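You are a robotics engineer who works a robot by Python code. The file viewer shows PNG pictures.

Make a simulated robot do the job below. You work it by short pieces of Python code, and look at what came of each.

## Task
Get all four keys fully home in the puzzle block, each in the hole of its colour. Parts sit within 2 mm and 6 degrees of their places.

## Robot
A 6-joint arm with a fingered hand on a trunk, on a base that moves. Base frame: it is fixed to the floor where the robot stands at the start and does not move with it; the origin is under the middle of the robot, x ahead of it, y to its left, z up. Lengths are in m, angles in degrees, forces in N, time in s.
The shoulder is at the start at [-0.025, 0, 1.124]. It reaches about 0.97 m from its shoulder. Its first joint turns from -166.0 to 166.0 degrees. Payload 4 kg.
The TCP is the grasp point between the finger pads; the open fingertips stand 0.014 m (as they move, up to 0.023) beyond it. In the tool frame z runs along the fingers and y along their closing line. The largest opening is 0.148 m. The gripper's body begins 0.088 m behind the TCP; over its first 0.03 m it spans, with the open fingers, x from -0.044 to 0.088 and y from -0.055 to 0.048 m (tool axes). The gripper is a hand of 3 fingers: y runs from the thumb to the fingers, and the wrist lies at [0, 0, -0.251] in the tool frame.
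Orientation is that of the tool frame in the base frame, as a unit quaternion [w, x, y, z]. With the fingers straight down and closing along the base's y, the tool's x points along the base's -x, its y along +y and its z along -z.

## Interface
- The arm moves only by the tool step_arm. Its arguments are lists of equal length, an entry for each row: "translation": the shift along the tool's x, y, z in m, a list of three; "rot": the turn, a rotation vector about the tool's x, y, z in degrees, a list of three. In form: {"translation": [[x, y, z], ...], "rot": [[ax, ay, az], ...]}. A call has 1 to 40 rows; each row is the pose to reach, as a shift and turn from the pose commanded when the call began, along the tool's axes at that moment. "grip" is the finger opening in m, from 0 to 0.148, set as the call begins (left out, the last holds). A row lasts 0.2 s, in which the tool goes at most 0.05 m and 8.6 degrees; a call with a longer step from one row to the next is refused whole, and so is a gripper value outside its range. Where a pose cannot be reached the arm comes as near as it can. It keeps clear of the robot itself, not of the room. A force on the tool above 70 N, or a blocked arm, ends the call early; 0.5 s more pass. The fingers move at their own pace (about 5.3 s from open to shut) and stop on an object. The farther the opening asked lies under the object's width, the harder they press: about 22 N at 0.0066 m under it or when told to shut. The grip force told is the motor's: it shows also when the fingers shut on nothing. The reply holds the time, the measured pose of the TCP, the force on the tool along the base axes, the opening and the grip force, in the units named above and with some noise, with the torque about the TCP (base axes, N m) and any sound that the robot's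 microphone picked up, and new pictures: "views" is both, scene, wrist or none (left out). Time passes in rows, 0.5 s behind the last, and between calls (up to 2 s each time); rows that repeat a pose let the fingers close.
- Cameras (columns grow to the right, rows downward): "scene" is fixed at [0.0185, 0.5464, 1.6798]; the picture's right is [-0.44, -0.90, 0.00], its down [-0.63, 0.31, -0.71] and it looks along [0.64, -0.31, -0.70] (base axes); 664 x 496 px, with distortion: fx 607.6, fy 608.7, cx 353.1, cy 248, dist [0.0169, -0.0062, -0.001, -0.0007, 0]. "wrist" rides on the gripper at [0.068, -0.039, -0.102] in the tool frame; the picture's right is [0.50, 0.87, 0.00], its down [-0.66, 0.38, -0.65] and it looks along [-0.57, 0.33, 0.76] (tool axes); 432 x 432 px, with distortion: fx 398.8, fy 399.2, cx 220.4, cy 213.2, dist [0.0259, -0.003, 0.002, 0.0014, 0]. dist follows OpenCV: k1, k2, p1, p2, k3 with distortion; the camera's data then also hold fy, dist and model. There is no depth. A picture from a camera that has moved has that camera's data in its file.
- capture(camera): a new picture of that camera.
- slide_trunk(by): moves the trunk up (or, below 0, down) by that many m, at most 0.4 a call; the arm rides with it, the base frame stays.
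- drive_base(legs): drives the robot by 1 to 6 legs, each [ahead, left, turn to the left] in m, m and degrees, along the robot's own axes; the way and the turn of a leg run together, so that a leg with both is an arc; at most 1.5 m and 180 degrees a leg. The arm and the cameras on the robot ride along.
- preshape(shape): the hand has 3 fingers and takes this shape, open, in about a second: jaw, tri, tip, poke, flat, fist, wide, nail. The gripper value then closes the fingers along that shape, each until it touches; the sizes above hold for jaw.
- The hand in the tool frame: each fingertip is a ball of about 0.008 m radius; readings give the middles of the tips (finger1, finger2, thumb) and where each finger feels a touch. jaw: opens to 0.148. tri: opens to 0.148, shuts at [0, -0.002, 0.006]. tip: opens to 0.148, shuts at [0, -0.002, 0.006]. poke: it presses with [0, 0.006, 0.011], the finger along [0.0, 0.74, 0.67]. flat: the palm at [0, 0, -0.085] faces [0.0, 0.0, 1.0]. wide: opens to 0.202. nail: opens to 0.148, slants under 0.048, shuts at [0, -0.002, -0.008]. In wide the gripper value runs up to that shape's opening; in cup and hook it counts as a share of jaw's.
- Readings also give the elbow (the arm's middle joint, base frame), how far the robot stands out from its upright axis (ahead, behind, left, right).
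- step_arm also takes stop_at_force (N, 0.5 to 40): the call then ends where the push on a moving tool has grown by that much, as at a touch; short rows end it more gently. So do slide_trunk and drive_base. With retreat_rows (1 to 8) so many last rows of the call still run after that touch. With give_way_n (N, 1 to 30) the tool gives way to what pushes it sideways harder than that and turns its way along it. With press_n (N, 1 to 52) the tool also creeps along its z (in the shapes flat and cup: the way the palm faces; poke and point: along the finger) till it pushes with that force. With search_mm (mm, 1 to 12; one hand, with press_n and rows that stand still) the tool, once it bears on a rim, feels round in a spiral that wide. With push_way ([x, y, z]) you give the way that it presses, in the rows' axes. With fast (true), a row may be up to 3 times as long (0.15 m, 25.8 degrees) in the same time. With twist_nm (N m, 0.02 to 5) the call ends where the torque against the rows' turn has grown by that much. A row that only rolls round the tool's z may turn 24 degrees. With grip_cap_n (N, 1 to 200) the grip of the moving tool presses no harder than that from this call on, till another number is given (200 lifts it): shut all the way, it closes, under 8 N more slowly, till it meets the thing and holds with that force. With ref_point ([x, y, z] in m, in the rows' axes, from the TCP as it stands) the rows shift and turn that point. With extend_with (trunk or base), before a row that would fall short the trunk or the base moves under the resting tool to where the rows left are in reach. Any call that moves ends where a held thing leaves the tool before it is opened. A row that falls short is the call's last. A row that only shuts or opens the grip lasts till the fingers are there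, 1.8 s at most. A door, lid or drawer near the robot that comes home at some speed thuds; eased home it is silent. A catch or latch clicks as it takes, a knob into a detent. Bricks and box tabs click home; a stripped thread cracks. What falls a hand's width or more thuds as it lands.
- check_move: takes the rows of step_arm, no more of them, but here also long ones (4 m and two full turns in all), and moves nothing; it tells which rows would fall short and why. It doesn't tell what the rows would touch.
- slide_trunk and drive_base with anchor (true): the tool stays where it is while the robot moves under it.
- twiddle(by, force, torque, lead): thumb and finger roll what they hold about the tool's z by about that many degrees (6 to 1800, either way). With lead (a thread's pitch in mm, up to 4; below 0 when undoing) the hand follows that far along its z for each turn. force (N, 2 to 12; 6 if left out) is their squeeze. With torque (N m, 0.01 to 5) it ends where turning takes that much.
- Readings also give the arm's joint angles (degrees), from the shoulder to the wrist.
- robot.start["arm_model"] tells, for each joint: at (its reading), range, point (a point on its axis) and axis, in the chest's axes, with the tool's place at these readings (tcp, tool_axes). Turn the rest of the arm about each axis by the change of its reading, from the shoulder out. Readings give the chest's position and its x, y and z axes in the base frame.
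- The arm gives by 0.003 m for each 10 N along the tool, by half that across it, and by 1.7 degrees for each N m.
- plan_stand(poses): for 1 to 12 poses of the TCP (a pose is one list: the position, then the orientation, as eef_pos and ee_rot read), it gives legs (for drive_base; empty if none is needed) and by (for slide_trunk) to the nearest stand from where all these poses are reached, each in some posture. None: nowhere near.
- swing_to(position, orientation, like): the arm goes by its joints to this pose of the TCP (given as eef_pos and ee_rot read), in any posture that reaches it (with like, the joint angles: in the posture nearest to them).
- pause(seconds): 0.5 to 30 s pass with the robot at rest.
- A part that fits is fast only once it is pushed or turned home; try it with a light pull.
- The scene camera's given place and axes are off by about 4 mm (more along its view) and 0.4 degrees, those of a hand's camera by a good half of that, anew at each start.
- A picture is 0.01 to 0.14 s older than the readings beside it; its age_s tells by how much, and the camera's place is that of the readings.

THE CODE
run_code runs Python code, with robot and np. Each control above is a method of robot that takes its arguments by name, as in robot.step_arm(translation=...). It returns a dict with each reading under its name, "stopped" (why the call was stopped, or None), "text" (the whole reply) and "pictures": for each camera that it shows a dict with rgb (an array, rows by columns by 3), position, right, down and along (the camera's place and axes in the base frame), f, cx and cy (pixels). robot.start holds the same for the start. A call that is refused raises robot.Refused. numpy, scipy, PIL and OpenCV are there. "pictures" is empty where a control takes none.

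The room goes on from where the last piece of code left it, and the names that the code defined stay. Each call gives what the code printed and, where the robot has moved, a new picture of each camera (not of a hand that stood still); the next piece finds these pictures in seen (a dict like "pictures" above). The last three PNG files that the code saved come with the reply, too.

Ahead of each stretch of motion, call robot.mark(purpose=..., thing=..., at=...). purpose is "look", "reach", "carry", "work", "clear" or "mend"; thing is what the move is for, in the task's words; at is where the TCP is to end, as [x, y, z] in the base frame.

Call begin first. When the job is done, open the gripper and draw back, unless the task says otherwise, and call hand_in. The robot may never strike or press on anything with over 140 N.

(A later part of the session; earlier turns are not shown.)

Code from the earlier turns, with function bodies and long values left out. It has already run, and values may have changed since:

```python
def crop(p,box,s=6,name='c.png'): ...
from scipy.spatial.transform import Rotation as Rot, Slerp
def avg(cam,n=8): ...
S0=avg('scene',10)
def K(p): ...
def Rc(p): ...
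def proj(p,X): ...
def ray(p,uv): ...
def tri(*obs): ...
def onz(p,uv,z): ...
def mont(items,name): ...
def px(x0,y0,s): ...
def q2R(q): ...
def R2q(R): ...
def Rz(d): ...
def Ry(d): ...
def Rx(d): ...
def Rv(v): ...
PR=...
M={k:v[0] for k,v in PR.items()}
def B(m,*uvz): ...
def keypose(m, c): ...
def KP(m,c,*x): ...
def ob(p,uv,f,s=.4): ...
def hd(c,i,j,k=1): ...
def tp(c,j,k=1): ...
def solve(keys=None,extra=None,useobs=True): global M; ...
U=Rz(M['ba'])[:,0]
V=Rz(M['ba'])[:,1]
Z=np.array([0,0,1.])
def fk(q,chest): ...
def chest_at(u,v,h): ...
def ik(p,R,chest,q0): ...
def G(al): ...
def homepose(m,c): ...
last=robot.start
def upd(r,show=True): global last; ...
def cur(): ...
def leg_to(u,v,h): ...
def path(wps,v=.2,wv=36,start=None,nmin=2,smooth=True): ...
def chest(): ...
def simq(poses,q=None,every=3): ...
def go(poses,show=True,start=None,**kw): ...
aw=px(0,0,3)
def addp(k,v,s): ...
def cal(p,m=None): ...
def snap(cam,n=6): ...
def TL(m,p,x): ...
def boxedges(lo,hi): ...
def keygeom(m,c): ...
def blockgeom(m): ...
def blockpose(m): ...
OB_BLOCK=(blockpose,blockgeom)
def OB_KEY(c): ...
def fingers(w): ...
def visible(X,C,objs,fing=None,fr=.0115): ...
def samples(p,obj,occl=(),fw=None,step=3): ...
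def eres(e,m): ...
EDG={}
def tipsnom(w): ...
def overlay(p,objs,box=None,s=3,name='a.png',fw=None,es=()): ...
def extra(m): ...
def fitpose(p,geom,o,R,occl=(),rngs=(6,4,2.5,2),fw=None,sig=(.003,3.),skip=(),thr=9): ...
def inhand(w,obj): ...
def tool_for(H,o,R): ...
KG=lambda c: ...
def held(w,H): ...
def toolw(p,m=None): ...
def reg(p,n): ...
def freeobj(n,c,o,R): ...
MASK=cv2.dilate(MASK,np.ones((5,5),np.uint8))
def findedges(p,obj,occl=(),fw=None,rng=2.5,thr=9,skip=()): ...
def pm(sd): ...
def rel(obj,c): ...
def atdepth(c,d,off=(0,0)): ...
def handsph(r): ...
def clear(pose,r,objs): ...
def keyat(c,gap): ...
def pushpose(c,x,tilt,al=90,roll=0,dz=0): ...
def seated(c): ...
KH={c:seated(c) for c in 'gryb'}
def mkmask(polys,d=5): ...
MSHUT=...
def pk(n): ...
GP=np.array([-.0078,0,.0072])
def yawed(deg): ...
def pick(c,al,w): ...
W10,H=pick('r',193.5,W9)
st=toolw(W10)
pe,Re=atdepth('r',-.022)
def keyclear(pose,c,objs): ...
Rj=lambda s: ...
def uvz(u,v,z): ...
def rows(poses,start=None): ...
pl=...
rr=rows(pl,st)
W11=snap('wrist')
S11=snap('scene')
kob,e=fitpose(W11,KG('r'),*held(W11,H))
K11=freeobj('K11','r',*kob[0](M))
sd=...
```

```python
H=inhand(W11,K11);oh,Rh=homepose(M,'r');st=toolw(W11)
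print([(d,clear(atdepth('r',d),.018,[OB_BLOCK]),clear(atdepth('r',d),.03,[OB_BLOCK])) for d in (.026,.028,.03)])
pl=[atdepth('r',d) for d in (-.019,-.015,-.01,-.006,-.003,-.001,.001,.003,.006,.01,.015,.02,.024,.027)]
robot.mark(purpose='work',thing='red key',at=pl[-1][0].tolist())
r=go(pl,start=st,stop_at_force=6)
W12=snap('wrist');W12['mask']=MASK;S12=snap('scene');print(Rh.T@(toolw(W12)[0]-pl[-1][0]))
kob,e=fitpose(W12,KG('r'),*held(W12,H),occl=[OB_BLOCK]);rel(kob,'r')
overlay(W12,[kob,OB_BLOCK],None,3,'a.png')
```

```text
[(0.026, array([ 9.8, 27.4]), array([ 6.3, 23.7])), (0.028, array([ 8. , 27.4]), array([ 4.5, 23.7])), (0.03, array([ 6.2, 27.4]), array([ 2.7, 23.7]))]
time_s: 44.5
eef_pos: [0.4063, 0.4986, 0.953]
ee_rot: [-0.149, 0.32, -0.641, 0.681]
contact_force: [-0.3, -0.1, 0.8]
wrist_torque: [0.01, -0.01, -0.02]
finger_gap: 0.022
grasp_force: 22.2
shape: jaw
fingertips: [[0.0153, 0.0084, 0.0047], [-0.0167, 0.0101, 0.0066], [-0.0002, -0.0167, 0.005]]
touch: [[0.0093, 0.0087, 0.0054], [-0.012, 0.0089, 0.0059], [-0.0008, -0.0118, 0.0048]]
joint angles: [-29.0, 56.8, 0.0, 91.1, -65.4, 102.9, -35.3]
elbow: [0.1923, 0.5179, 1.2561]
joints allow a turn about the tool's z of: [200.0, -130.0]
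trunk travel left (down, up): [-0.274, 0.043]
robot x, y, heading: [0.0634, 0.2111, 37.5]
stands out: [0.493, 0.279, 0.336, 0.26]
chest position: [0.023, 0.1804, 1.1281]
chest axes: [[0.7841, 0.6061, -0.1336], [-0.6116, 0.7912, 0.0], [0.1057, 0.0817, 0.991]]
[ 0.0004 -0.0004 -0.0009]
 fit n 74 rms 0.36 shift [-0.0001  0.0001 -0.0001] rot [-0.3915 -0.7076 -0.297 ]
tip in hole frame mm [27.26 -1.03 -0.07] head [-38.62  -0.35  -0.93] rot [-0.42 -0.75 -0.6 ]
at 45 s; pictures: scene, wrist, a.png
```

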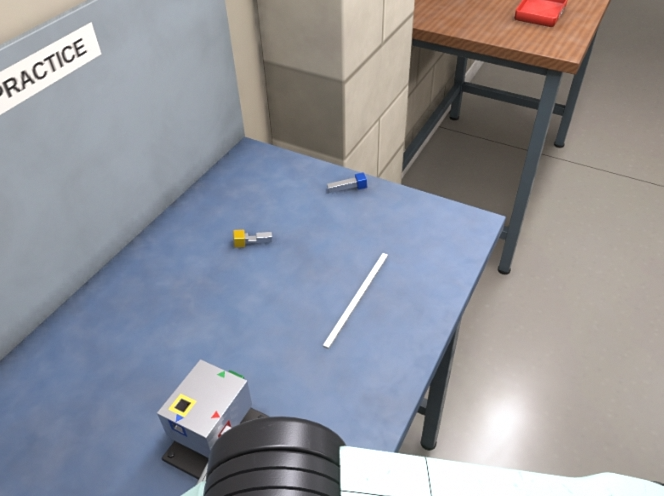

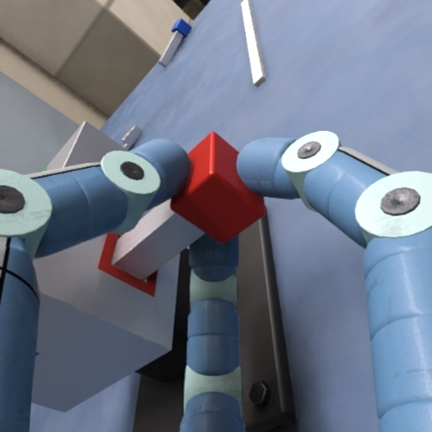

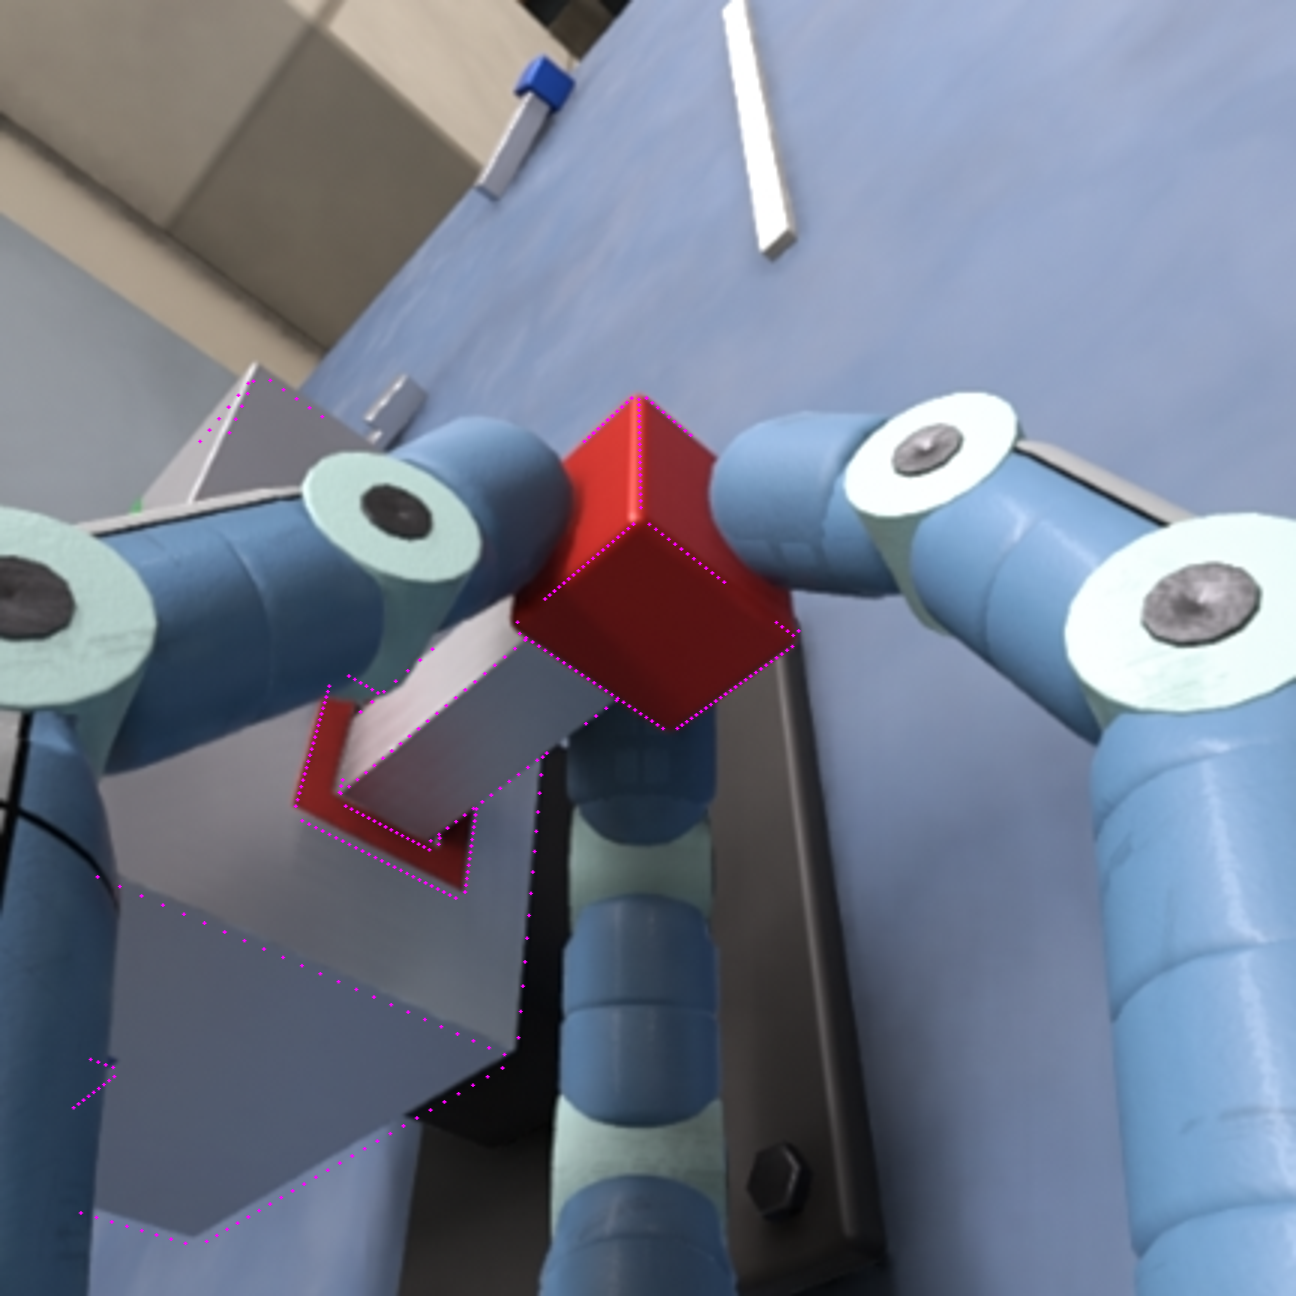

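```python
def locate(w,n,occl,rngs=(5,3,2)):
    """refine only this picture's pose on the block"""
    reg(w,n)
    for i in range(3): PR[n+'_t%d'%i]=(0,.0012);PR[n+'_r%d'%i]=(0,.15)
    for rg in rngs:
        e=findedges(w,OB_BLOCK,occl,rng=rg,thr=6);solve(pk(n),lambda m:eres(e,m)/.7,False)
    print('located',np.array([M[k] for k in pk(n)]),len(e['ei']),eres(e,M).std());return e
def plan_release(c,gap,st,al0,al1,roll=0,tilt=32):
    oh,Rh=homepose(M,c);sg=1 if al0>150 else -1
    pA=pushpose(c,-gap-.046,20,al=al1+.3*(al0-al1),roll=roll*.35)
    plA=[st]*3+[(st[0]-Rh[:,0]*.001,st[1])]+path([(st[0]-Rh[:,0]*.008+sg*Rh[:,1]*.004,st[1]),(st[0]-Rh[:,0]*.03+sg*Rh[:,1]*.003,Rh@Ry(-5)@G(al1+.6*(al0-al1))),pA],v=.08,wv=30,start=st)
    pB=pushpose(c,-gap-.035,tilt,al1,roll)
    plB=path([pushpose(c,-gap-.05,tilt-4,al1+.1*(al0-al1),roll*.8),pB],v=.04,wv=30,start=pA,nmin=7)
    return plA,plB
locate(W12,'W12',[kob]);st=toolw(W12)
kob,e=fitpose(W12,KG('r'),*held(W12,H),occl=[OB_BLOCK]);rel(kob,'r')
gap=.039
plA,plB=plan_release('r',gap,st,193.5,210,roll=20)
for p in plA: print(Rh.T@(p[0]-oh),clear(p,.029,[OB_BLOCK,keyat('r',gap)]))
for p,rr_ in zip(plB,np.linspace(.028,.01,len(plB))): print(Rh.T@(p[0]-oh),clear(p,rr_,[OB_BLOCK,keyat('r',gap)]))
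pH=pushpose('r',-.026,32,210,20);print(clear(pH,.008,[OB_BLOCK]))
simq(plA+plB+[pH],every=2);print(robot.check_move(**rows(plA+plB+[pH],st))['text'])
```

```text
located [ 0.0001  0.0009 -0.0005 -0.0637  0.2868  0.0812] 125 0.42728974657862817
 fit n 72 rms 0.34 shift [-0.0001  0.0001 -0.0001] rot [-0.3149 -0.6935 -0.2567]
tip in hole frame mm [27.87 -0.09  0.68] head [-38.     0.24  -0.26] rot [-0.22 -0.82 -0.29]
[-0.0465 -0.0011  0.006 ] [ 4.8  3.8 23.9]
[-0.0465 -0.0011  0.006 ] [ 4.8  3.8 23.9]
[-0.0465 -0.0011  0.006 ] [ 4.8  3.8 23.9]
[-0.0475 -0.0011  0.006 ] [ 5.7  3.8 23.9]
[-0.0533  0.0013  0.006 ] [12.3  3.6 21.1]
[-0.0676  0.0023  0.006 ] [28.6  3.5 17.5]
[-0.0778  0.0013  0.0055] [41.3  3.6 17.6]
[-0.0845  0.0005  0.005 ] [50.4  5.4 19.2]
[-0.0888 -0.0002  0.0045] [56.6  8.2 20.8]
[-0.0908 -0.0005  0.0042] [59.7  9.9 21.7]
[-0.0913 -0.0006  0.0041] [60.9 10.3 23. ]
[-0.0919 -0.0007  0.0039] [63.3 11.2 26. ]
[-0.0915 -0.0008  0.0036] [64.9 11.6 29.2]
[-0.0896 -0.0009  0.0033] [65.  10.9 32.4]
[-0.0857 -0.001   0.003 ] [63.1  8.3 35.4]
[-0.0823 -0.001   0.0029] [61.   6.1 37.4]
[-0.0806 -0.001   0.0028] [60.3  5.4 38.7]
[12.7 39.3]
0 [0.404 0.497 0.952] [-29.  57.   0.  92. -65. 103. -35.] 0.0
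2 [0.404 0.497 0.952] [-29.  57.   0.  92. -65. 103. -35.] 0.0
4 [0.399 0.493 0.95 ] [-30.  57.   0.  93. -65. 102. -34.] 0.0
6 [0.38  0.478 0.95 ] [-33.  53.   0. 104. -68.  98. -34.] 0.0
8 [0.372 0.47  0.952] [-35.  49.   0. 115. -74.  92. -31.] 0.0
10 [0.37  0.468 0.952] [-36.  47.   0. 118. -76.  89. -30.] 0.0
12 [0.37  0.468 0.952] [-36.  43.   0. 123. -80.  84. -28.] 0.0
14 [0.375 0.471 0.952] [-35.  39.   0. 128. -85.  79. -26.] 0.0
16 [0.379 0.474 0.952] [-35.  38.   0. 129. -88.  78. -26.] 0.0
17 [0.417 0.503 0.952] [-31.  40.   0. 121. -90.  77. -32.] 0.0
every row is in reach
fingertips at the last pose, as now bent (base frame): [[0.417, 0.486, 0.948], [0.424, 0.514, 0.937], [0.43, 0.506, 0.967]]
at 45 s; pictures: scene, wrist
```

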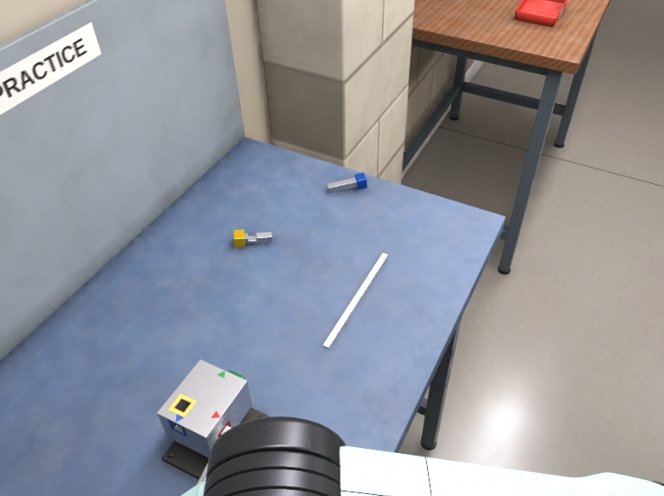

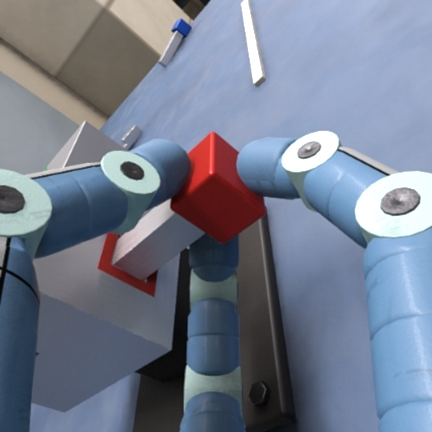

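```python
robot.mark(purpose='work',thing='red key',at=pH[0].tolist())
r=go(plA,start=st,grip=.044,show=False);print(r['stopped'],r['finger_gap'],r['contact_force'],r.get('touch'));assert r['stopped'] is None
r=go(plB,start=plA[-1],grip=0.)
W13=snap('wrist');W13['mask']=MSHUT;S13=snap('scene');print(Rh.T@(toolw(W13)[0]-plB[-1][0]))
overlay(W13,[keyat('r',.038),OB_BLOCK],None,3,'a.png')
```

```text
None 0.044 [-0.2, 0.2, -0.4] None
time_s: 49.3
eef_pos: [0.3817, 0.4733, 0.9528]
ee_rot: [-0.264, 0.57, -0.564, 0.536]
contact_force: [0.0, 0.1, -0.3]
wrist_torque: [-0.03, 0.01, 0.0]
finger_gap: 0.0
grasp_force: 2.7
shape: jaw
fingertips: [[0.007, 0.0036, 0.0083], [-0.0083, 0.0051, 0.0071], [0.0002, -0.0057, 0.0072]]
joint angles: [-34.3, 38.4, 0.0, 128.6, -88.2, 77.8, -26.0]
elbow: [0.152, 0.4684, 1.3631]
joints allow a turn about the tool's z of: [190.0, -140.0]
trunk travel left (down, up): [-0.274, 0.043]
robot x, y, heading: [0.0634, 0.2111, 37.5]
stands out: [0.431, 0.279, 0.336, 0.26]
chest position: [0.0229, 0.1804, 1.1281]
chest axes: [[0.7841, 0.6061, -0.1336], [-0.6116, 0.7912, 0.0], [0.1057, 0.0817, 0.991]]
[ 0.      0.0001 -0.0008]
at 49 s; pictures: scene, wrist, a.png
```

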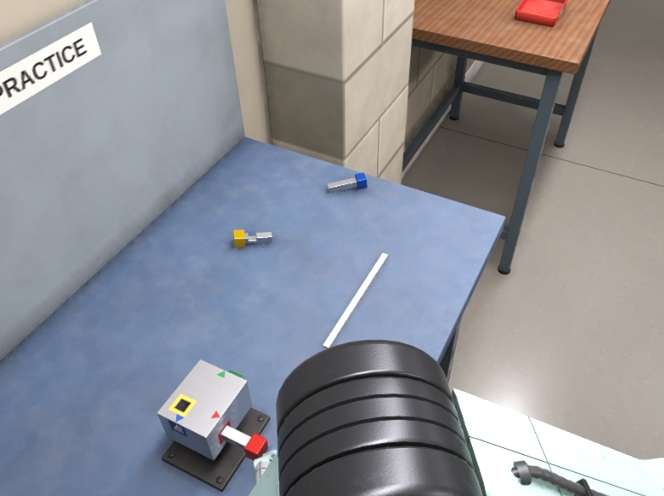

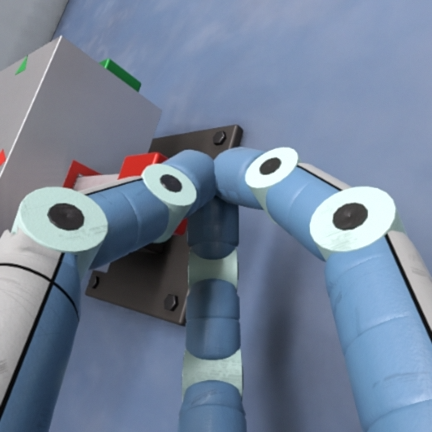

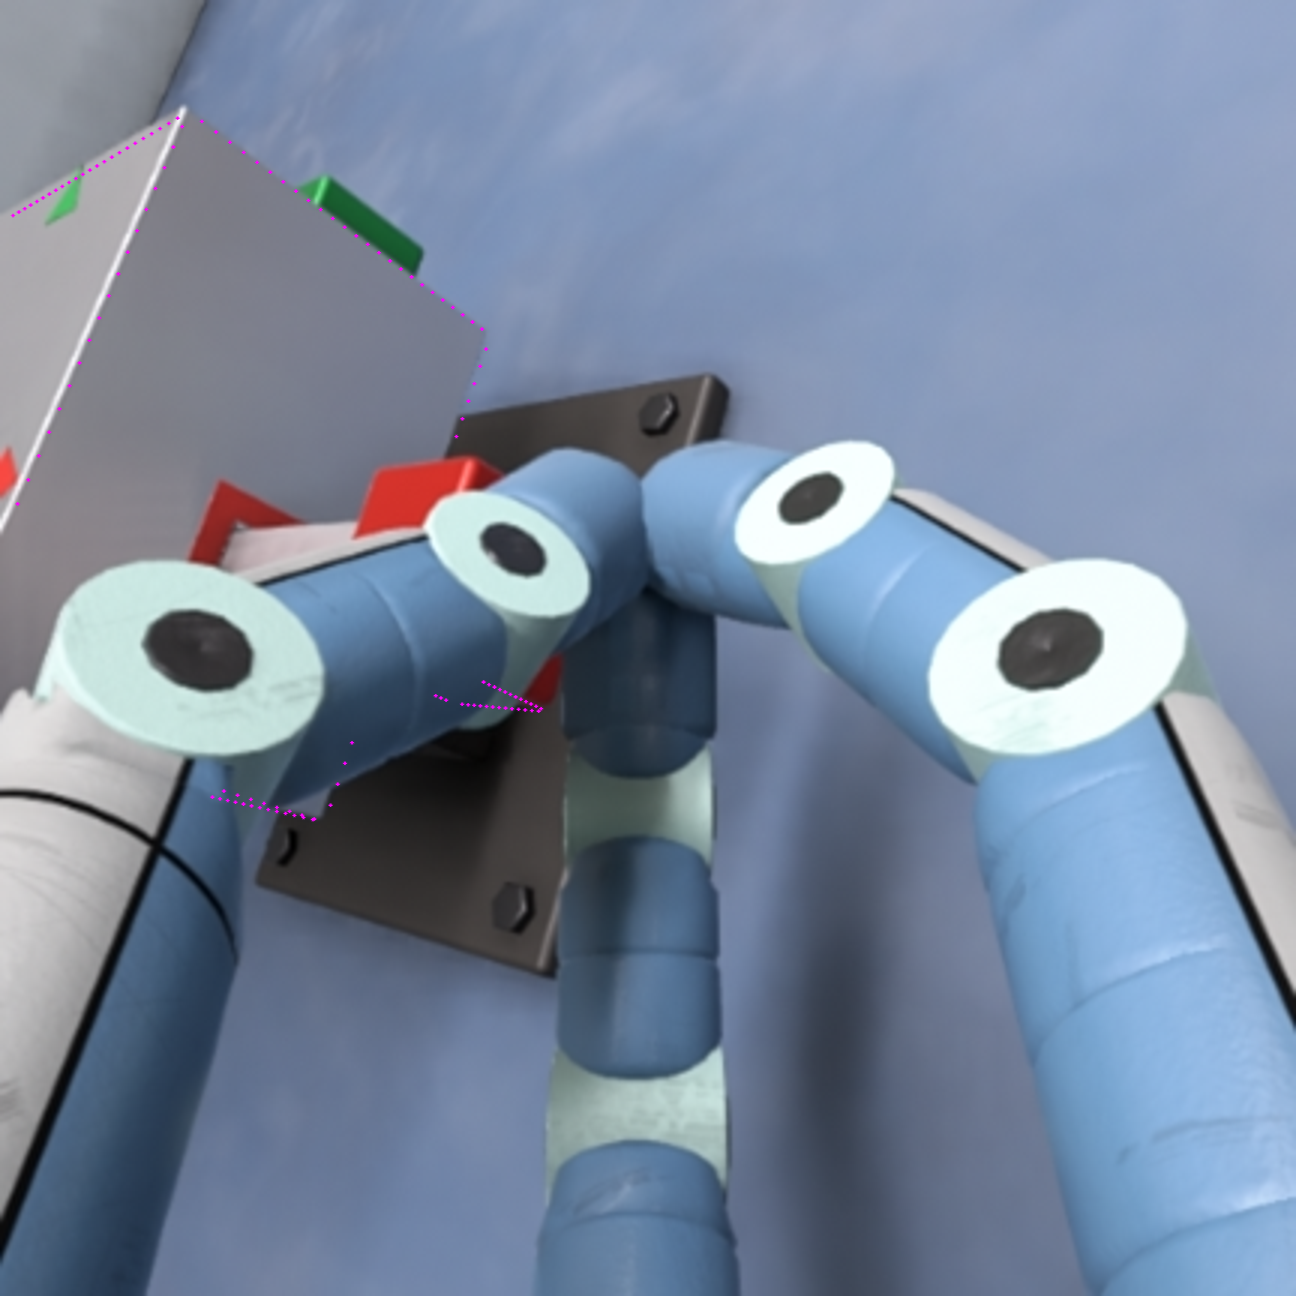

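```python
st=toolw(W13)
ds=list(np.arange(.005,.0451,.005))+[.047,.0485,.05,.0515,.053]
pl=[(st[0]+Rh[:,0]*d+Rh[:,2]*.0015,st[1]) for d in ds]
r=go(pl,start=st,stop_at_force=10)
W14=snap('wrist');W14['mask']=MSHUT;S14=snap('scene');print(Rh.T@(toolw(W14)[0]-st[0]),(TL(M,W14,W14['tips'])-oh)@Rh)
overlay(W14,[KH['r'],KH['g'],OB_BLOCK],None,2,'a.png');overlay(S14,[KH['r'],KH['g'],OB_BLOCK],(150,350,280,480),8,'b.png')
```

```text
time_s: 53.0
eef_pos: [0.4166, 0.5053, 0.9542]
ee_rot: [-0.262, 0.569, -0.565, 0.536]
contact_force: [-5.3, -2.8, 0.2]
wrist_torque: [-0.02, 0.06, -0.03]
finger_gap: 0.0
grasp_force: 22.6
shape: jaw
fingertips: [[0.0054, 0.005, 0.0082], [-0.0053, 0.0062, 0.0054], [0.0004, -0.0026, 0.0051]]
joint angles: [-30.8, 39.9, 0.0, 120.9, -90.0, 76.9, -32.2]
elbow: [0.1701, 0.4687, 1.3537]
joints allow a turn about the tool's z of: [200.0, -140.0]
trunk travel left (down, up): [-0.274, 0.043]
robot x, y, heading: [0.0635, 0.2111, 37.5]
stands out: [0.476, 0.279, 0.336, 0.26]
chest position: [0.0225, 0.1801, 1.1281]
chest axes: [[0.7841, 0.6062, -0.1331], [-0.6116, 0.7911, 0.0], [0.1053, 0.0814, 0.9911]]
stopped in row 14: the force on the tool changed by as much as was asked; the commanded pose now lies on the row's line, as far along as the tool got
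[ 0.0476 -0.0003  0.0017] [[-0.0347  0.004  -0.0058]
 [-0.0288  0.0076  0.0029]
 [-0.0294 -0.0022 -0.0007]]
at 53 s; pictures: scene, wrist, a.png, b.png
```

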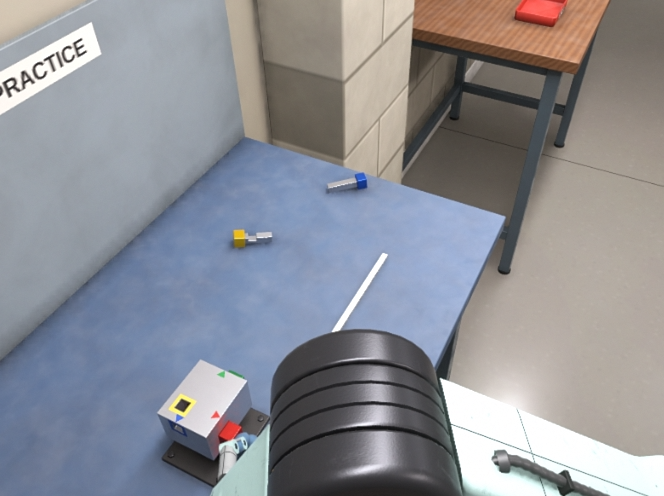

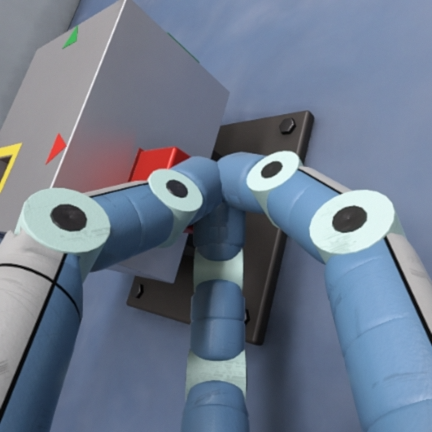

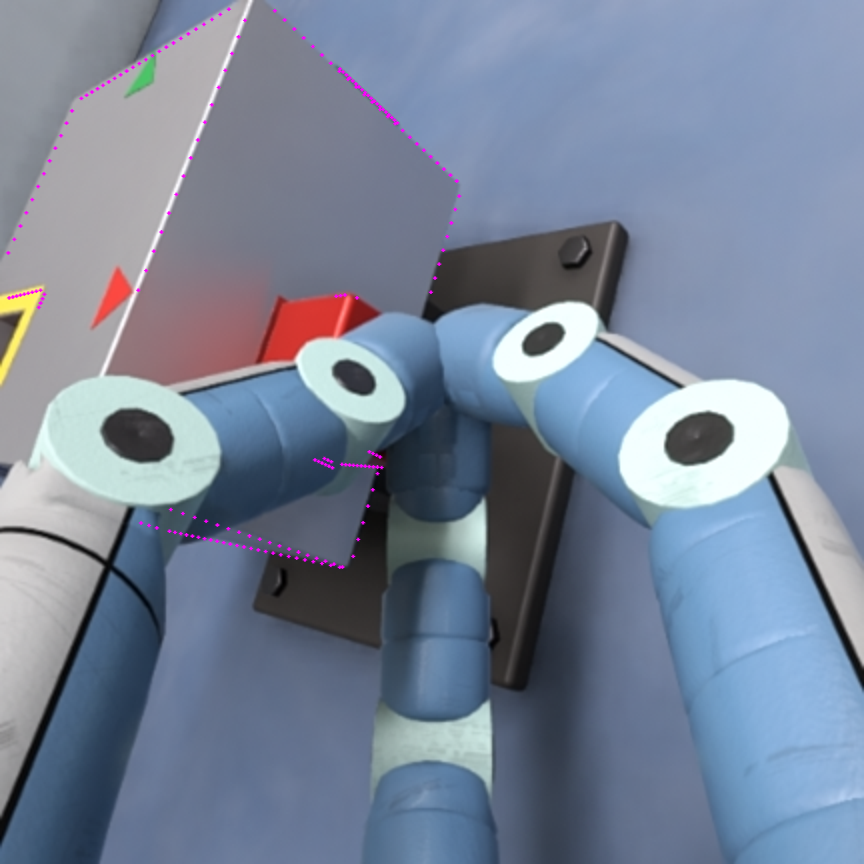

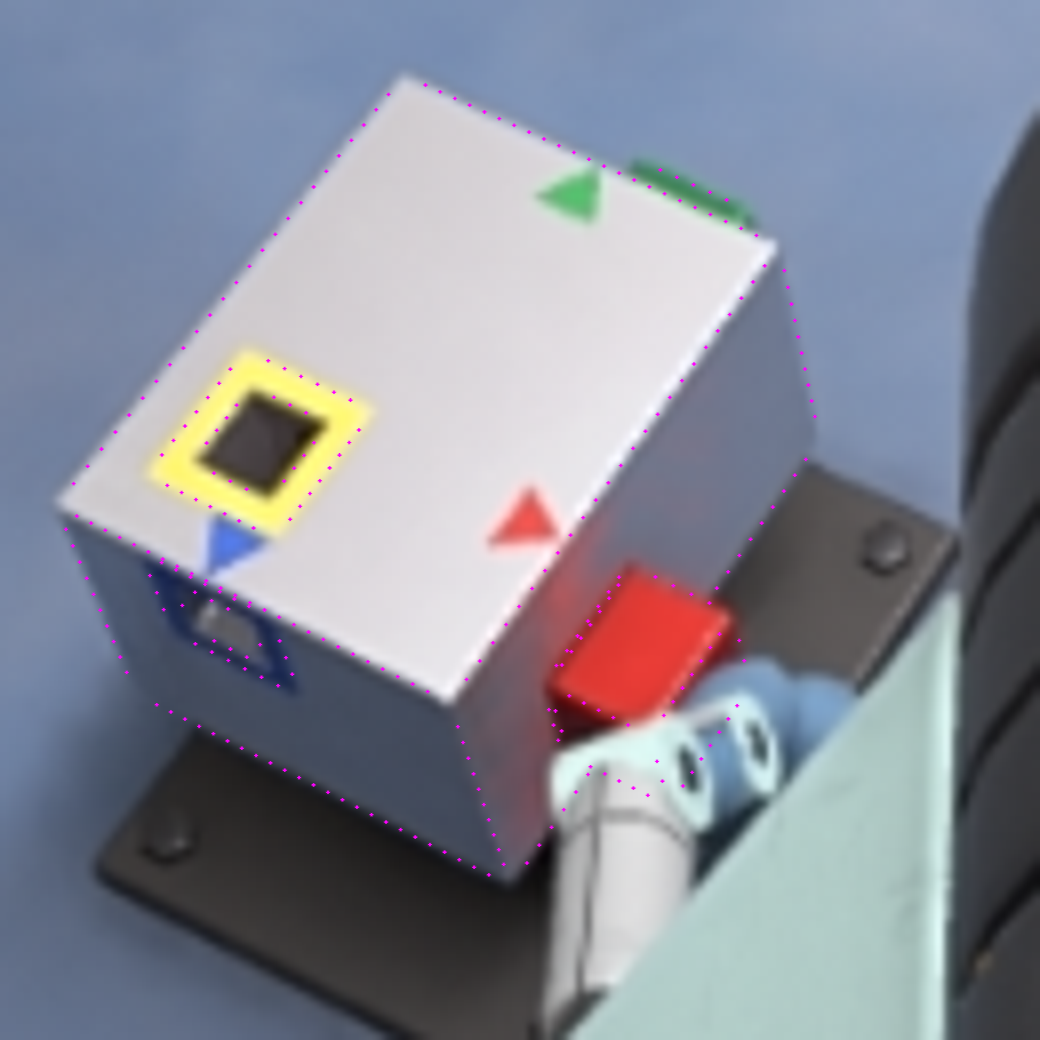

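```python
for n,u,v in [('pillar joint',(343,81),aw(297,101)),('pillar joint2',(268,62),aw(157,291))]:
    X,e=tri((cal(S0),u),(cal(W11),v));print(n,X@U,X@V,X[2],e)
Hn=lambda al:(G(al).T@(-GP),G(al).T)
H=Hn(106.5)
ps=[]
for c in 'yb':
    o,R=keypose(M,c);ps+=[(o+R@GP,R@G(106.5)),atdepth(c,-.02),atdepth(c,.02)];print(c,ps[-3][0]@U,ps[-3][0]@V)
ps.append(pushpose('b',-.026,32));ps.append(pushpose('b',-.08,32))
print(robot.plan_stand(poses=[[*map(float,p),*map(float,R2q(R))] for p,R in ps])['text'])
for stn in [(.21,-.15,37.8),(.21,-.1,37.8),(.22,-.08,37.8)]:
    ch=chest_at(*stn);print(stn)
    for (p,R),q in zip(ps,[[8,54,0,56,6,59,117],[-49,35,0,126,-132,85,-31],[-49,35,0,126,-132,85,-31],[29,51,0,63,1,60,-89]]+[[-40,45,0,63,-5,67,115]]*4):
        q,e=ik(p,R,ch,q);print('  ',q.round(0),round(e,3))
print([(d,clear(atdepth('y',d),.018,[OB_BLOCK,KH['r']]),clear(atdepth('y',d),.028,[OB_BLOCK,KH['r']])) for d in (.008,.012,.016)])
print([(d,clear(atdepth('b',d),.018,[OB_BLOCK,KH['y']]),clear(atdepth('b',d),.029,[OB_BLOCK,KH['y']])) for d in (.02,.024,.028)])
```

```text
pillar joint 0.8925293307097961 -0.6408414166351134 1.0005415976555097 [0.0012, 0.0012]
pillar joint2 1.0818841181572496 -0.6337028406100412 1.002763320620786 [0.0026, 0.0026]
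y 0.8940203903389391 -0.22047517441650286
b 0.7713334547082634 -0.47061281555176687
legs: [[0.15, -0.225, 0.0]]
by: 0.0
(0.21, -0.15, 37.8)
   [  7.  59.   0.  45.   5.  65. 118.] 0.0
   [ -46.   35.    0.  123. -134.   82.  -32.] 0.0
   [ -46.   41.    0.  122. -135.   85.  -29.] 0.0
   [ 27.  55.   0.  55.  -1.  65. -84.] 0.0
   [-39.  49.   0.  54.  -5.  71. 113.] 0.0
   [-36.  44.   0.  63.  -5.  67. 111.] 0.0
   [-43.  68.   0.  22. -29. 106. 132.] 0.0
   [-47.  73.   0.  12. -29. 105. 132.] 0.138
(0.21, -0.1, 37.8)
   [ 11.  61.   0.  41.   6.  67. 114.] 0.0
   [ -41.   32.    0.  130. -139.   84.  -28.] 0.0
   [ -40.   39.    0.  128. -140.   88.  -25.] 0.0
   [ 31.  61.   0.  43.  -1.  71. -88.] 0.0
   [-35.  43.   0.  65.  -5.  66. 110.] 0.0
   [-32.  39.   0.  72.  -5.  62. 107.] 0.0
   [-40.  56.   0.  48. -29.  93. 135.] 0.0
   [-43.  73.   0.  14. -29. 110. 130.] 0.0
(0.22, -0.08, 37.8)
   [ 13.  59.   0.  44.   6.  66. 112.] 0.0
   [ -40.   31.    0.  133. -141.   86.  -26.] 0.0
   [ -39.   38.    0.  132. -141.   90.  -23.] 0.0
   [ 33.  62.   0.  41.  -1.  72. -90.] 0.0
   [-34.  39.   0.  72.  -5.  63. 109.] 0.0
   [-31.  36.   0.  78.  -5.  60. 106.] 0.0
   [-39.  51.   0.  57. -29.  88. 137.] 0.0
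   [-43.  60.   0.  40. -28.  98. 136.] 0.0
[(0.008, array([  5. ,  36.7, 106.5]), array([  5.1,  36.1, 106.5])), (0.012, array([  2.2,  33.6, 102.5]), array([  3.1,  33.2, 102.5])), (0.016, array([-0. , 30.7, 98.5]), array([ 0.6, 30.6, 98.5]))]
[(0.02, array([ 9.5, 26.8, 87.4]), array([ 3.9, 25.6, 87.4])), (0.024, array([ 5.6, 23.5, 87.4]), array([ 0.1, 22.9, 87.4])), (0.028, array([ 1.6, 20.3, 87.4]), array([-3.6, 20.4, 87.4]))]
at 53 s; pictures: scene, wrist
```

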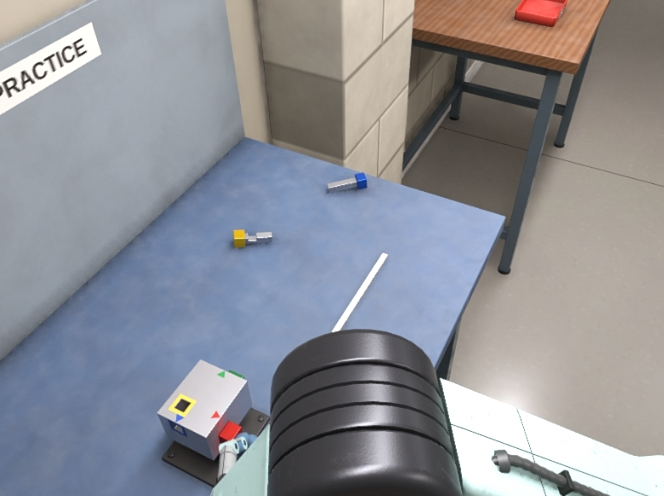

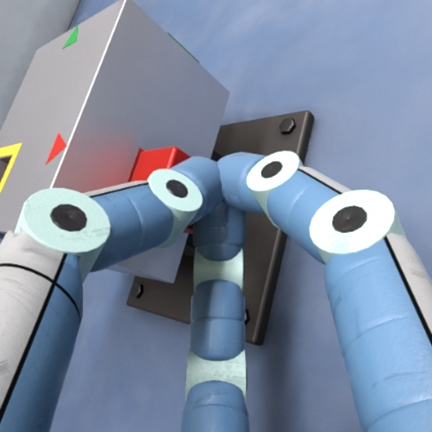

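```python
st=toolw(W14);q0=np.array(last['joint angles'])
o,R=keypose(M,'y');Rg=R@Ry(-4)@G(106.5);pg=o+R@GP
bx,by,bh=last['robot x, y, heading'];dB=uvz(.235,-.08,0)-[bx,by,0]
pe=pg-dB+Z*.11
qe,e=ik(pe,Rg,chest(),[8,54,0,56,6,59,117]);print(qe.round(0),e,st[0]@U,st[0]@V,pe@U,pe@V)
Rj=lambda s:fk(q0+(qe-q0)*s,chest())[1]
pl=path([(st[0]-U*.04,st[1]),(uvz(.6,.09,1.03),Rj(.3)),(uvz(.72,.02,1.06),Rj(.7)),(pe,Rg)],v=.18,wv=39,start=st)
print(len(pl));simq(pl,every=2)
print(np.array([clear(p,.03,[OB_BLOCK,KH['g'],KH['r']]) for p in pl]));rr=rows(pl,st);print(np.linalg.norm(np.diff(rr['rot'],axis=0),axis=1).max());print(robot.check_move(**rr)['text'])
```

```text
[ 12.  53.   0.  39.   3.  80. 115.] 8.116302263072204e-15 0.6377410769066172 0.14242002241762444 0.8386835945359575 -0.012738754168945862
35
0 [0.405 0.493 0.954] [-32.  39.   0. 123. -88.  78. -29.] 0.0
2 [0.396 0.474 0.969] [-32.  38.   0. 123. -82.  80. -19.] 0.0
4 [0.399 0.463 0.984] [-31.  36.   0. 119. -75.  81. -11.] 0.0
6 [0.405 0.456 0.998] [-29.  35.   0. 116. -70.  82.  -4.] 0.0
8 [0.414 0.451 1.01 ] [-26.  33.   0. 111. -64.  83.   3.] 0.0
10 [0.427 0.447 1.021] [-23.  33.   0. 106. -59.  84.  10.] 0.0
12 [0.443 0.446 1.03 ] [-20.  33.   0. 100. -54.  86.  17.] 0.0
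14 [0.46  0.446 1.037] [-16.  33.   0.  93. -49.  87.  24.] 0.0
16 [0.478 0.447 1.043] [-13.  34.   0.  86. -44.  88.  32.] 0.0
18 [0.497 0.45  1.047] [ -9.  36.   0.  80. -39.  90.  40.] 0.0
20 [0.517 0.454 1.048] [ -6.  38.   0.  72. -34.  91.  48.] 0.0
22 [0.539 0.459 1.048] [ -2.  40.   0.  65. -28.  92.  57.] 0.0
24 [0.561 0.465 1.045] [  1.  43.   0.  57. -23.  92.  66.] 0.0
26 [0.584 0.472 1.04 ] [  4.  46.   0.  51. -17.  92.  75.] 0.0
28 [0.607 0.48  1.033] [  7.  48.   0.  45. -11.  91.  86.] 0.0
30 [0.631 0.489 1.025] [ 9. 51.  0. 41. -5. 89. 97.] 0.0
32 [0.655 0.499 1.015] [ 11.  52.   0.  39.  -0.  84. 108.] 0.0
34 [0.67  0.505 1.009] [ 12.  53.   0.  39.   3.  80. 115.] 0.0
[[ 22.8  51.8   6.4  34.6]
 [ 30.5  59.5  14.2  44.5]
 [ 31.   59.4  14.8  55.5]
 [ 29.   57.5  10.4  66.7]
 [ 26.   56.6   7.4  70.5]
 [ 21.4  57.5  11.2  74.4]
 [ 17.6  60.2  19.5  78.6]
 [ 19.1  64.2  29.3  82.8]
 [ 22.7  69.3  40.6  87.2]
 [ 28.7  73.3  52.9  91.6]
 [ 35.8  76.6  48.1  96. ]
 [ 41.2  81.   41.1 100.4]
 [ 37.2  78.7  35.3 104.8]
 [ 25.1  69.2  33.3 109.3]
 [ 17.2  60.8  37.  113.8]
 [ 12.1  54.5  42.9 118.3]
 [ 13.9  51.2  51.2 122.9]
 [ 18.6  51.6  61.1 127.6]
 [ 23.2  55.5  72.1 132.1]
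 [ 28.9  59.7  81.4 136.2]
 [ 35.4  63.9  91.3 139.1]
 [ 42.5  67.2  94.2 140.8]
 [ 49.3  71.7  93.4 141.8]
 [ 48.2  72.7  94.7 142.4]
 [ 47.   70.4  97.7 142.3]
 [ 45.2  68.7  97.2 141.8]
 [ 43.7  69.7  97.3 140.3]
 [ 44.4  74.   99.9 137.3]
 [ 50.5  81.1 105.6 134.2]
 [ 61.   90.7 114.  130.9]
 [ 74.3 100.4 124.7 127.6]
 [ 88.6 102.8 137.2 124. ]
 [ 90.1 105.1 150.9 120.3]
 [ 90.6 106.4 150.3 117.1]
 [ 91.5 107.6 150.3 114.6]]
10.501713161258827
every row is in reach
fingertips at the last pose, as now bent (base frame): [[0.678, 0.502, 1.003], [0.668, 0.5, 1.004], [0.673, 0.509, 1.005]]
at 53 s; pictures: scene, wrist
```

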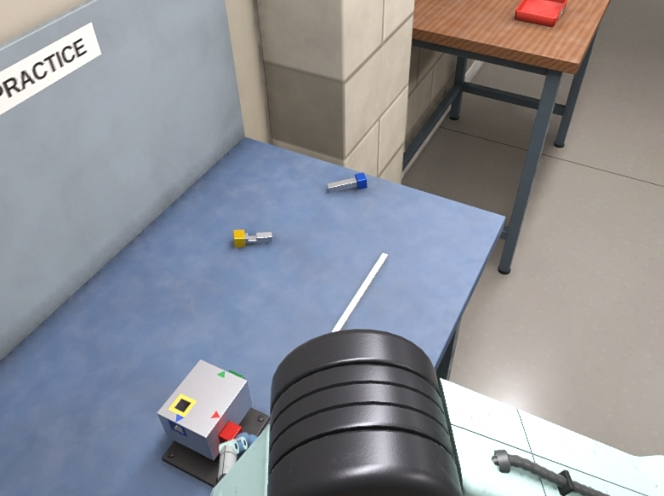

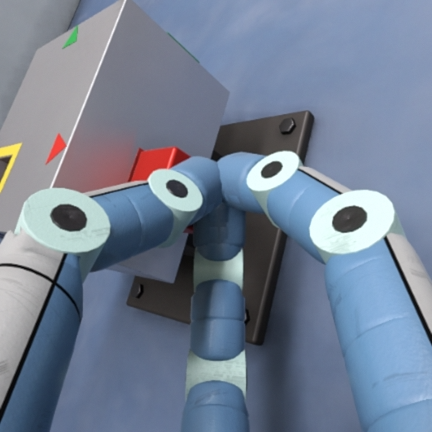

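```python
pl=path([(st[0]-U*.055+Z*.01,st[1]),(uvz(.575,.08,1.06),Rj(.3)),(uvz(.72,.01,1.075),Rj(.7)),(pe,Rg)],v=.18,wv=41.5,start=st)
cl=np.array([clear(p,.03,[OB_BLOCK,KH['g'],KH['r']]) for p in pl]);print(len(pl),cl[1:].min(0))
assert cl[1:].min()>18
t=robot.check_move(**rows(pl,st))['text'];print(t);assert t.startswith('every')
robot.mark(purpose='reach',thing='yellow key',at=pg.tolist())
r=go(pl,start=st,grip=.044)
W15=snap('wrist');S15=snap('scene');print(toolw(W15)[0]-pe)
overlay(S15,[KH['r'],KH['g'],OB_BLOCK],(150,350,280,480),8,'b.png')
```

```text
33 [38.9 70.3 24.7 51.8]
every row is in reach
fingertips at the last pose, as now bent (base frame): [[0.678, 0.502, 1.003], [0.668, 0.5, 1.004], [0.673, 0.509, 1.005]]
time_s: 60.0
eef_pos: [0.6722, 0.507, 1.0104]
ee_rot: [-0.01, 1.0, 0.006, 0.001]
contact_force: [0.2, 0.9, 0.6]
wrist_torque: [0.0, 0.0, -0.02]
finger_gap: 0.0443
grasp_force: 0.0
shape: jaw
fingertips: [[0.0256, 0.0155, 0.0051], [-0.0256, 0.0152, 0.0058], [0.0004, -0.0296, 0.006]]
joint angles: [12.4, 54.9, 0.0, 34.3, 2.7, 82.8, 114.6]
elbow: [0.36, 0.3508, 1.2631]
joints allow a turn about the tool's z of: [50.0, -280.0]
trunk travel left (down, up): [-0.274, 0.043]
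robot x, y, heading: [0.0634, 0.2111, 37.5]
stands out: [0.768, 0.279, 0.336, 0.26]
chest position: [0.023, 0.1804, 1.1281]
chest axes: [[0.7841, 0.6061, -0.1336], [-0.6116, 0.7912, 0.0], [0.1057, 0.0817, 0.991]]
[0.0022 0.002  0.0003]
at 60 s; pictures: scene, wrist, b.png
```

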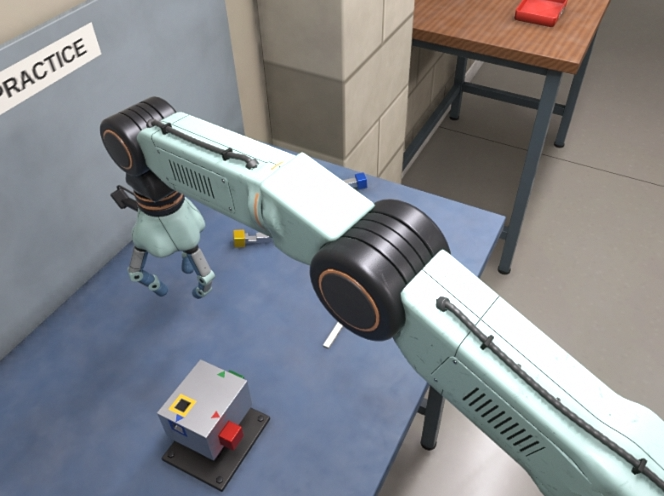

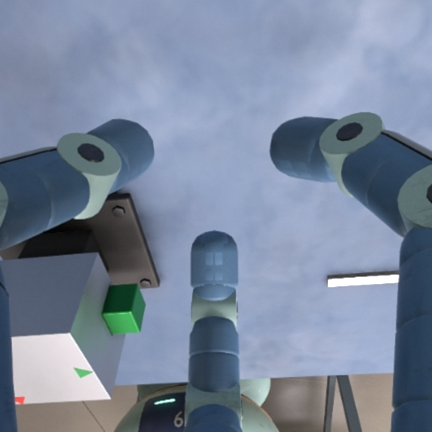

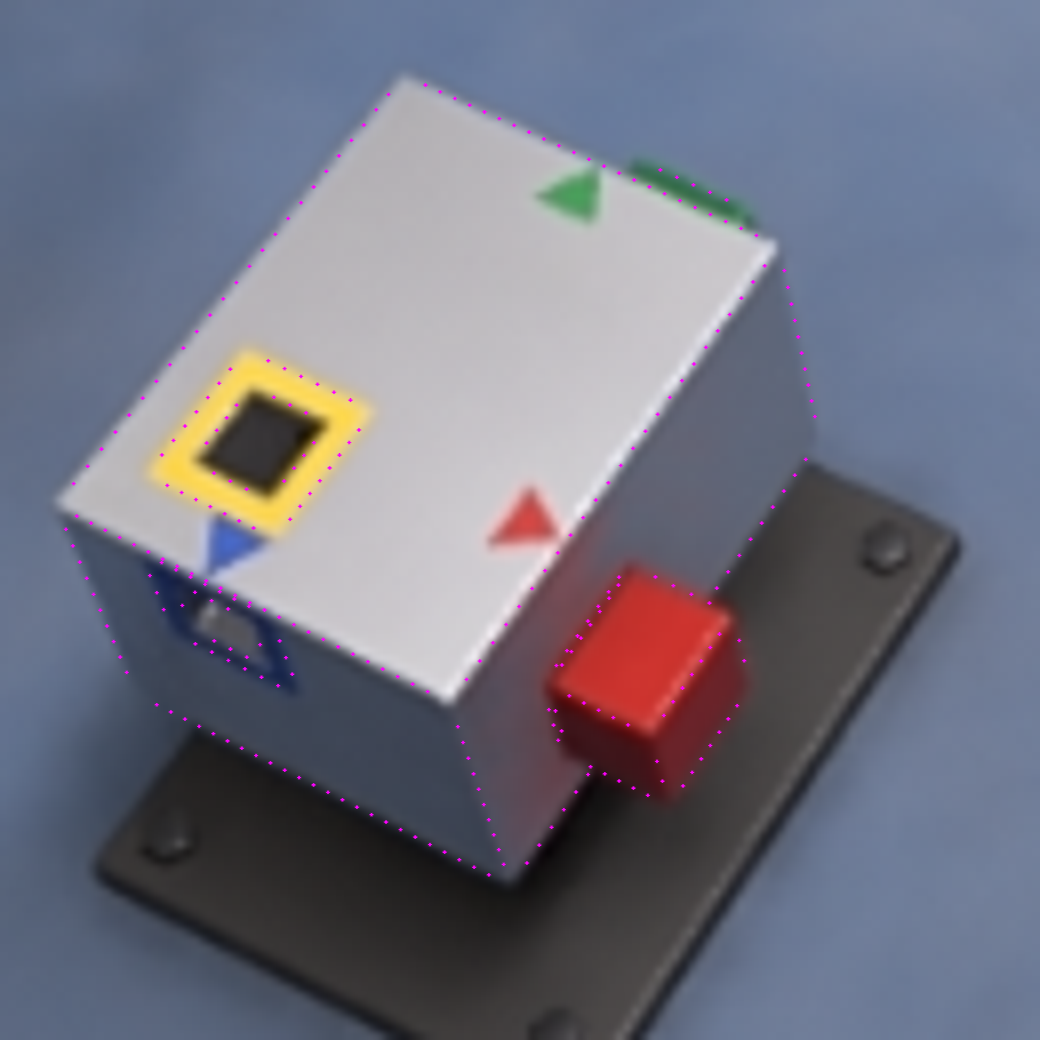

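```python
EDG['W15B']=locate(W15,'W15',[KH['g']])
EDG['W15k']=findedges(W15,KH['g'],[OB_BLOCK],rng=2.5);EDG['S15r']=findedges(S15,KH['r'],[OB_BLOCK],rng=1.3);EDG['S15g']=findedges(S15,KH['g'],[OB_BLOCK],rng=1.)
sd,rms=solve(extra=extra);print({k:(round(M[k],4),round(sd[k],4)) for k in ('gapg','gapr','bx','by','bz','ba','tz')})
w=cal(W15)
for uv in [(114,430),(279,430),(196,430),(270,385),(137,388)]:
    o,d=ray(w,uv)
    print(uv,[tuple(np.round([(o+d*(u-o@U)/(d@U))@V,(o+d*(u-o@U)/(d@U))[2]],3).tolist()) for u in (.1,.18,.25,.3)])
mont([(W15,(90,350,330,432),5)],'a.png')
```

```text
located [ 0.0001 -0.0001  0.0003 -0.1232 -0.0549  0.1768] 130 0.21649752825227295
{'gapg': (np.float64(-0.0003), np.float64(0.0001)), 'gapr': (np.float64(0.0002), np.float64(0.0003)), 'bx': (np.float64(0.4811), np.float64(0.0014)), 'by': (np.float64(0.4737), np.float64(0.0015)), 'bz': (np.float64(0.9882), np.float64(0.0005)), 'ba': (np.float64(37.737), np.float64(0.1385)), 'tz': (np.float64(0.879), np.float64(0.0006))}
(114, 430) [(0.299, 0.772), (0.267, 0.805), (0.24, 0.834), (0.22, 0.855)]
(279, 430) [(-0.03, 0.784), (-0.03, 0.816), (-0.029, 0.844), (-0.029, 0.864)]
(196, 430) [(0.132, 0.779), (0.116, 0.811), (0.103, 0.839), (0.093, 0.86)]
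(270, 385) [(-0.02, 0.696), (-0.021, 0.737), (-0.021, 0.772), (-0.022, 0.797)]
(137, 388) [(0.267, 0.689), (0.238, 0.73), (0.213, 0.766), (0.195, 0.791)]
at 60 s; pictures: a.png
```

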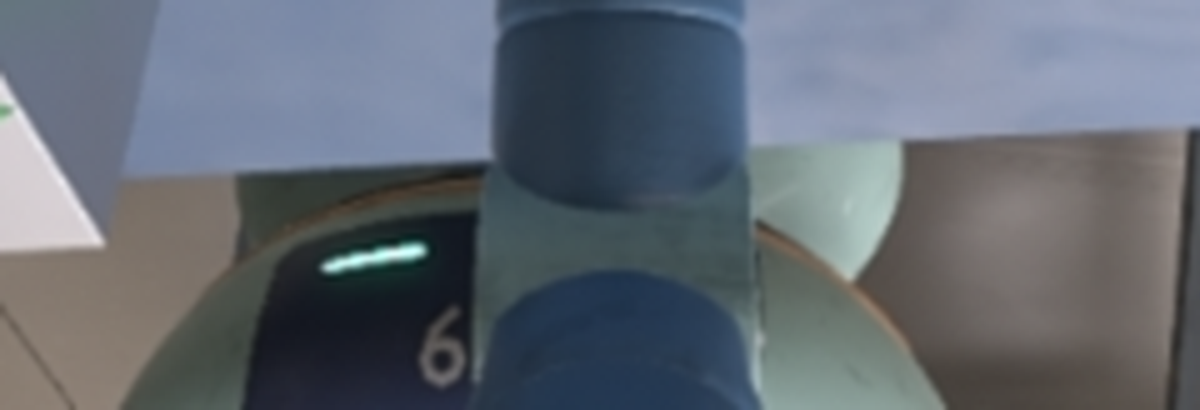

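```python
lg=leg_to(.24,-.08,37.5);print(lg)
r=upd(robot.drive_base(legs=[lg]))
STAND=2;addp('ox2',0,.003);addp('oy2',0,.003);addp('oa2',0,.25)
W16=snap('wrist');S16=snap('scene');reg(W16,'W16')
print(toolw(W16)[0]-pg)
overlay(W16,[OB_KEY('y')],None,3,'a.png')
```

```text
[0.061671246271630835, -0.20742863094604003, 0.0]
time_s: 62.8
eef_pos: [0.8511, 0.3776, 1.0109]
ee_rot: [-0.01, 1.0, 0.006, 0.001]
contact_force: [0.3, -0.1, 0.4]
wrist_torque: [0.02, -0.02, 0.04]
finger_gap: 0.0443
grasp_force: 0.0
shape: jaw
fingertips: [[0.0256, 0.0155, 0.0051], [-0.0256, 0.0152, 0.0058], [0.0004, -0.0296, 0.006]]
joint angles: [12.4, 54.8, 0.0, 34.4, 2.7, 82.6, 114.5]
elbow: [0.5372, 0.2238, 1.2643]
trunk travel left (down, up): [-0.274, 0.043]
robot x, y, heading: [0.2439, 0.0841, 37.7]
stands out: [0.767, 0.279, 0.336, 0.26]
chest position: [0.1985, 0.0516, 1.1272]
chest axes: [[0.7851, 0.6048, -0.1336], [-0.6102, 0.7922, 0.0003], [0.106, 0.0813, 0.991]]
[0.0082 0.0037 0.1102]
at 63 s; pictures: scene, wrist, a.png
```

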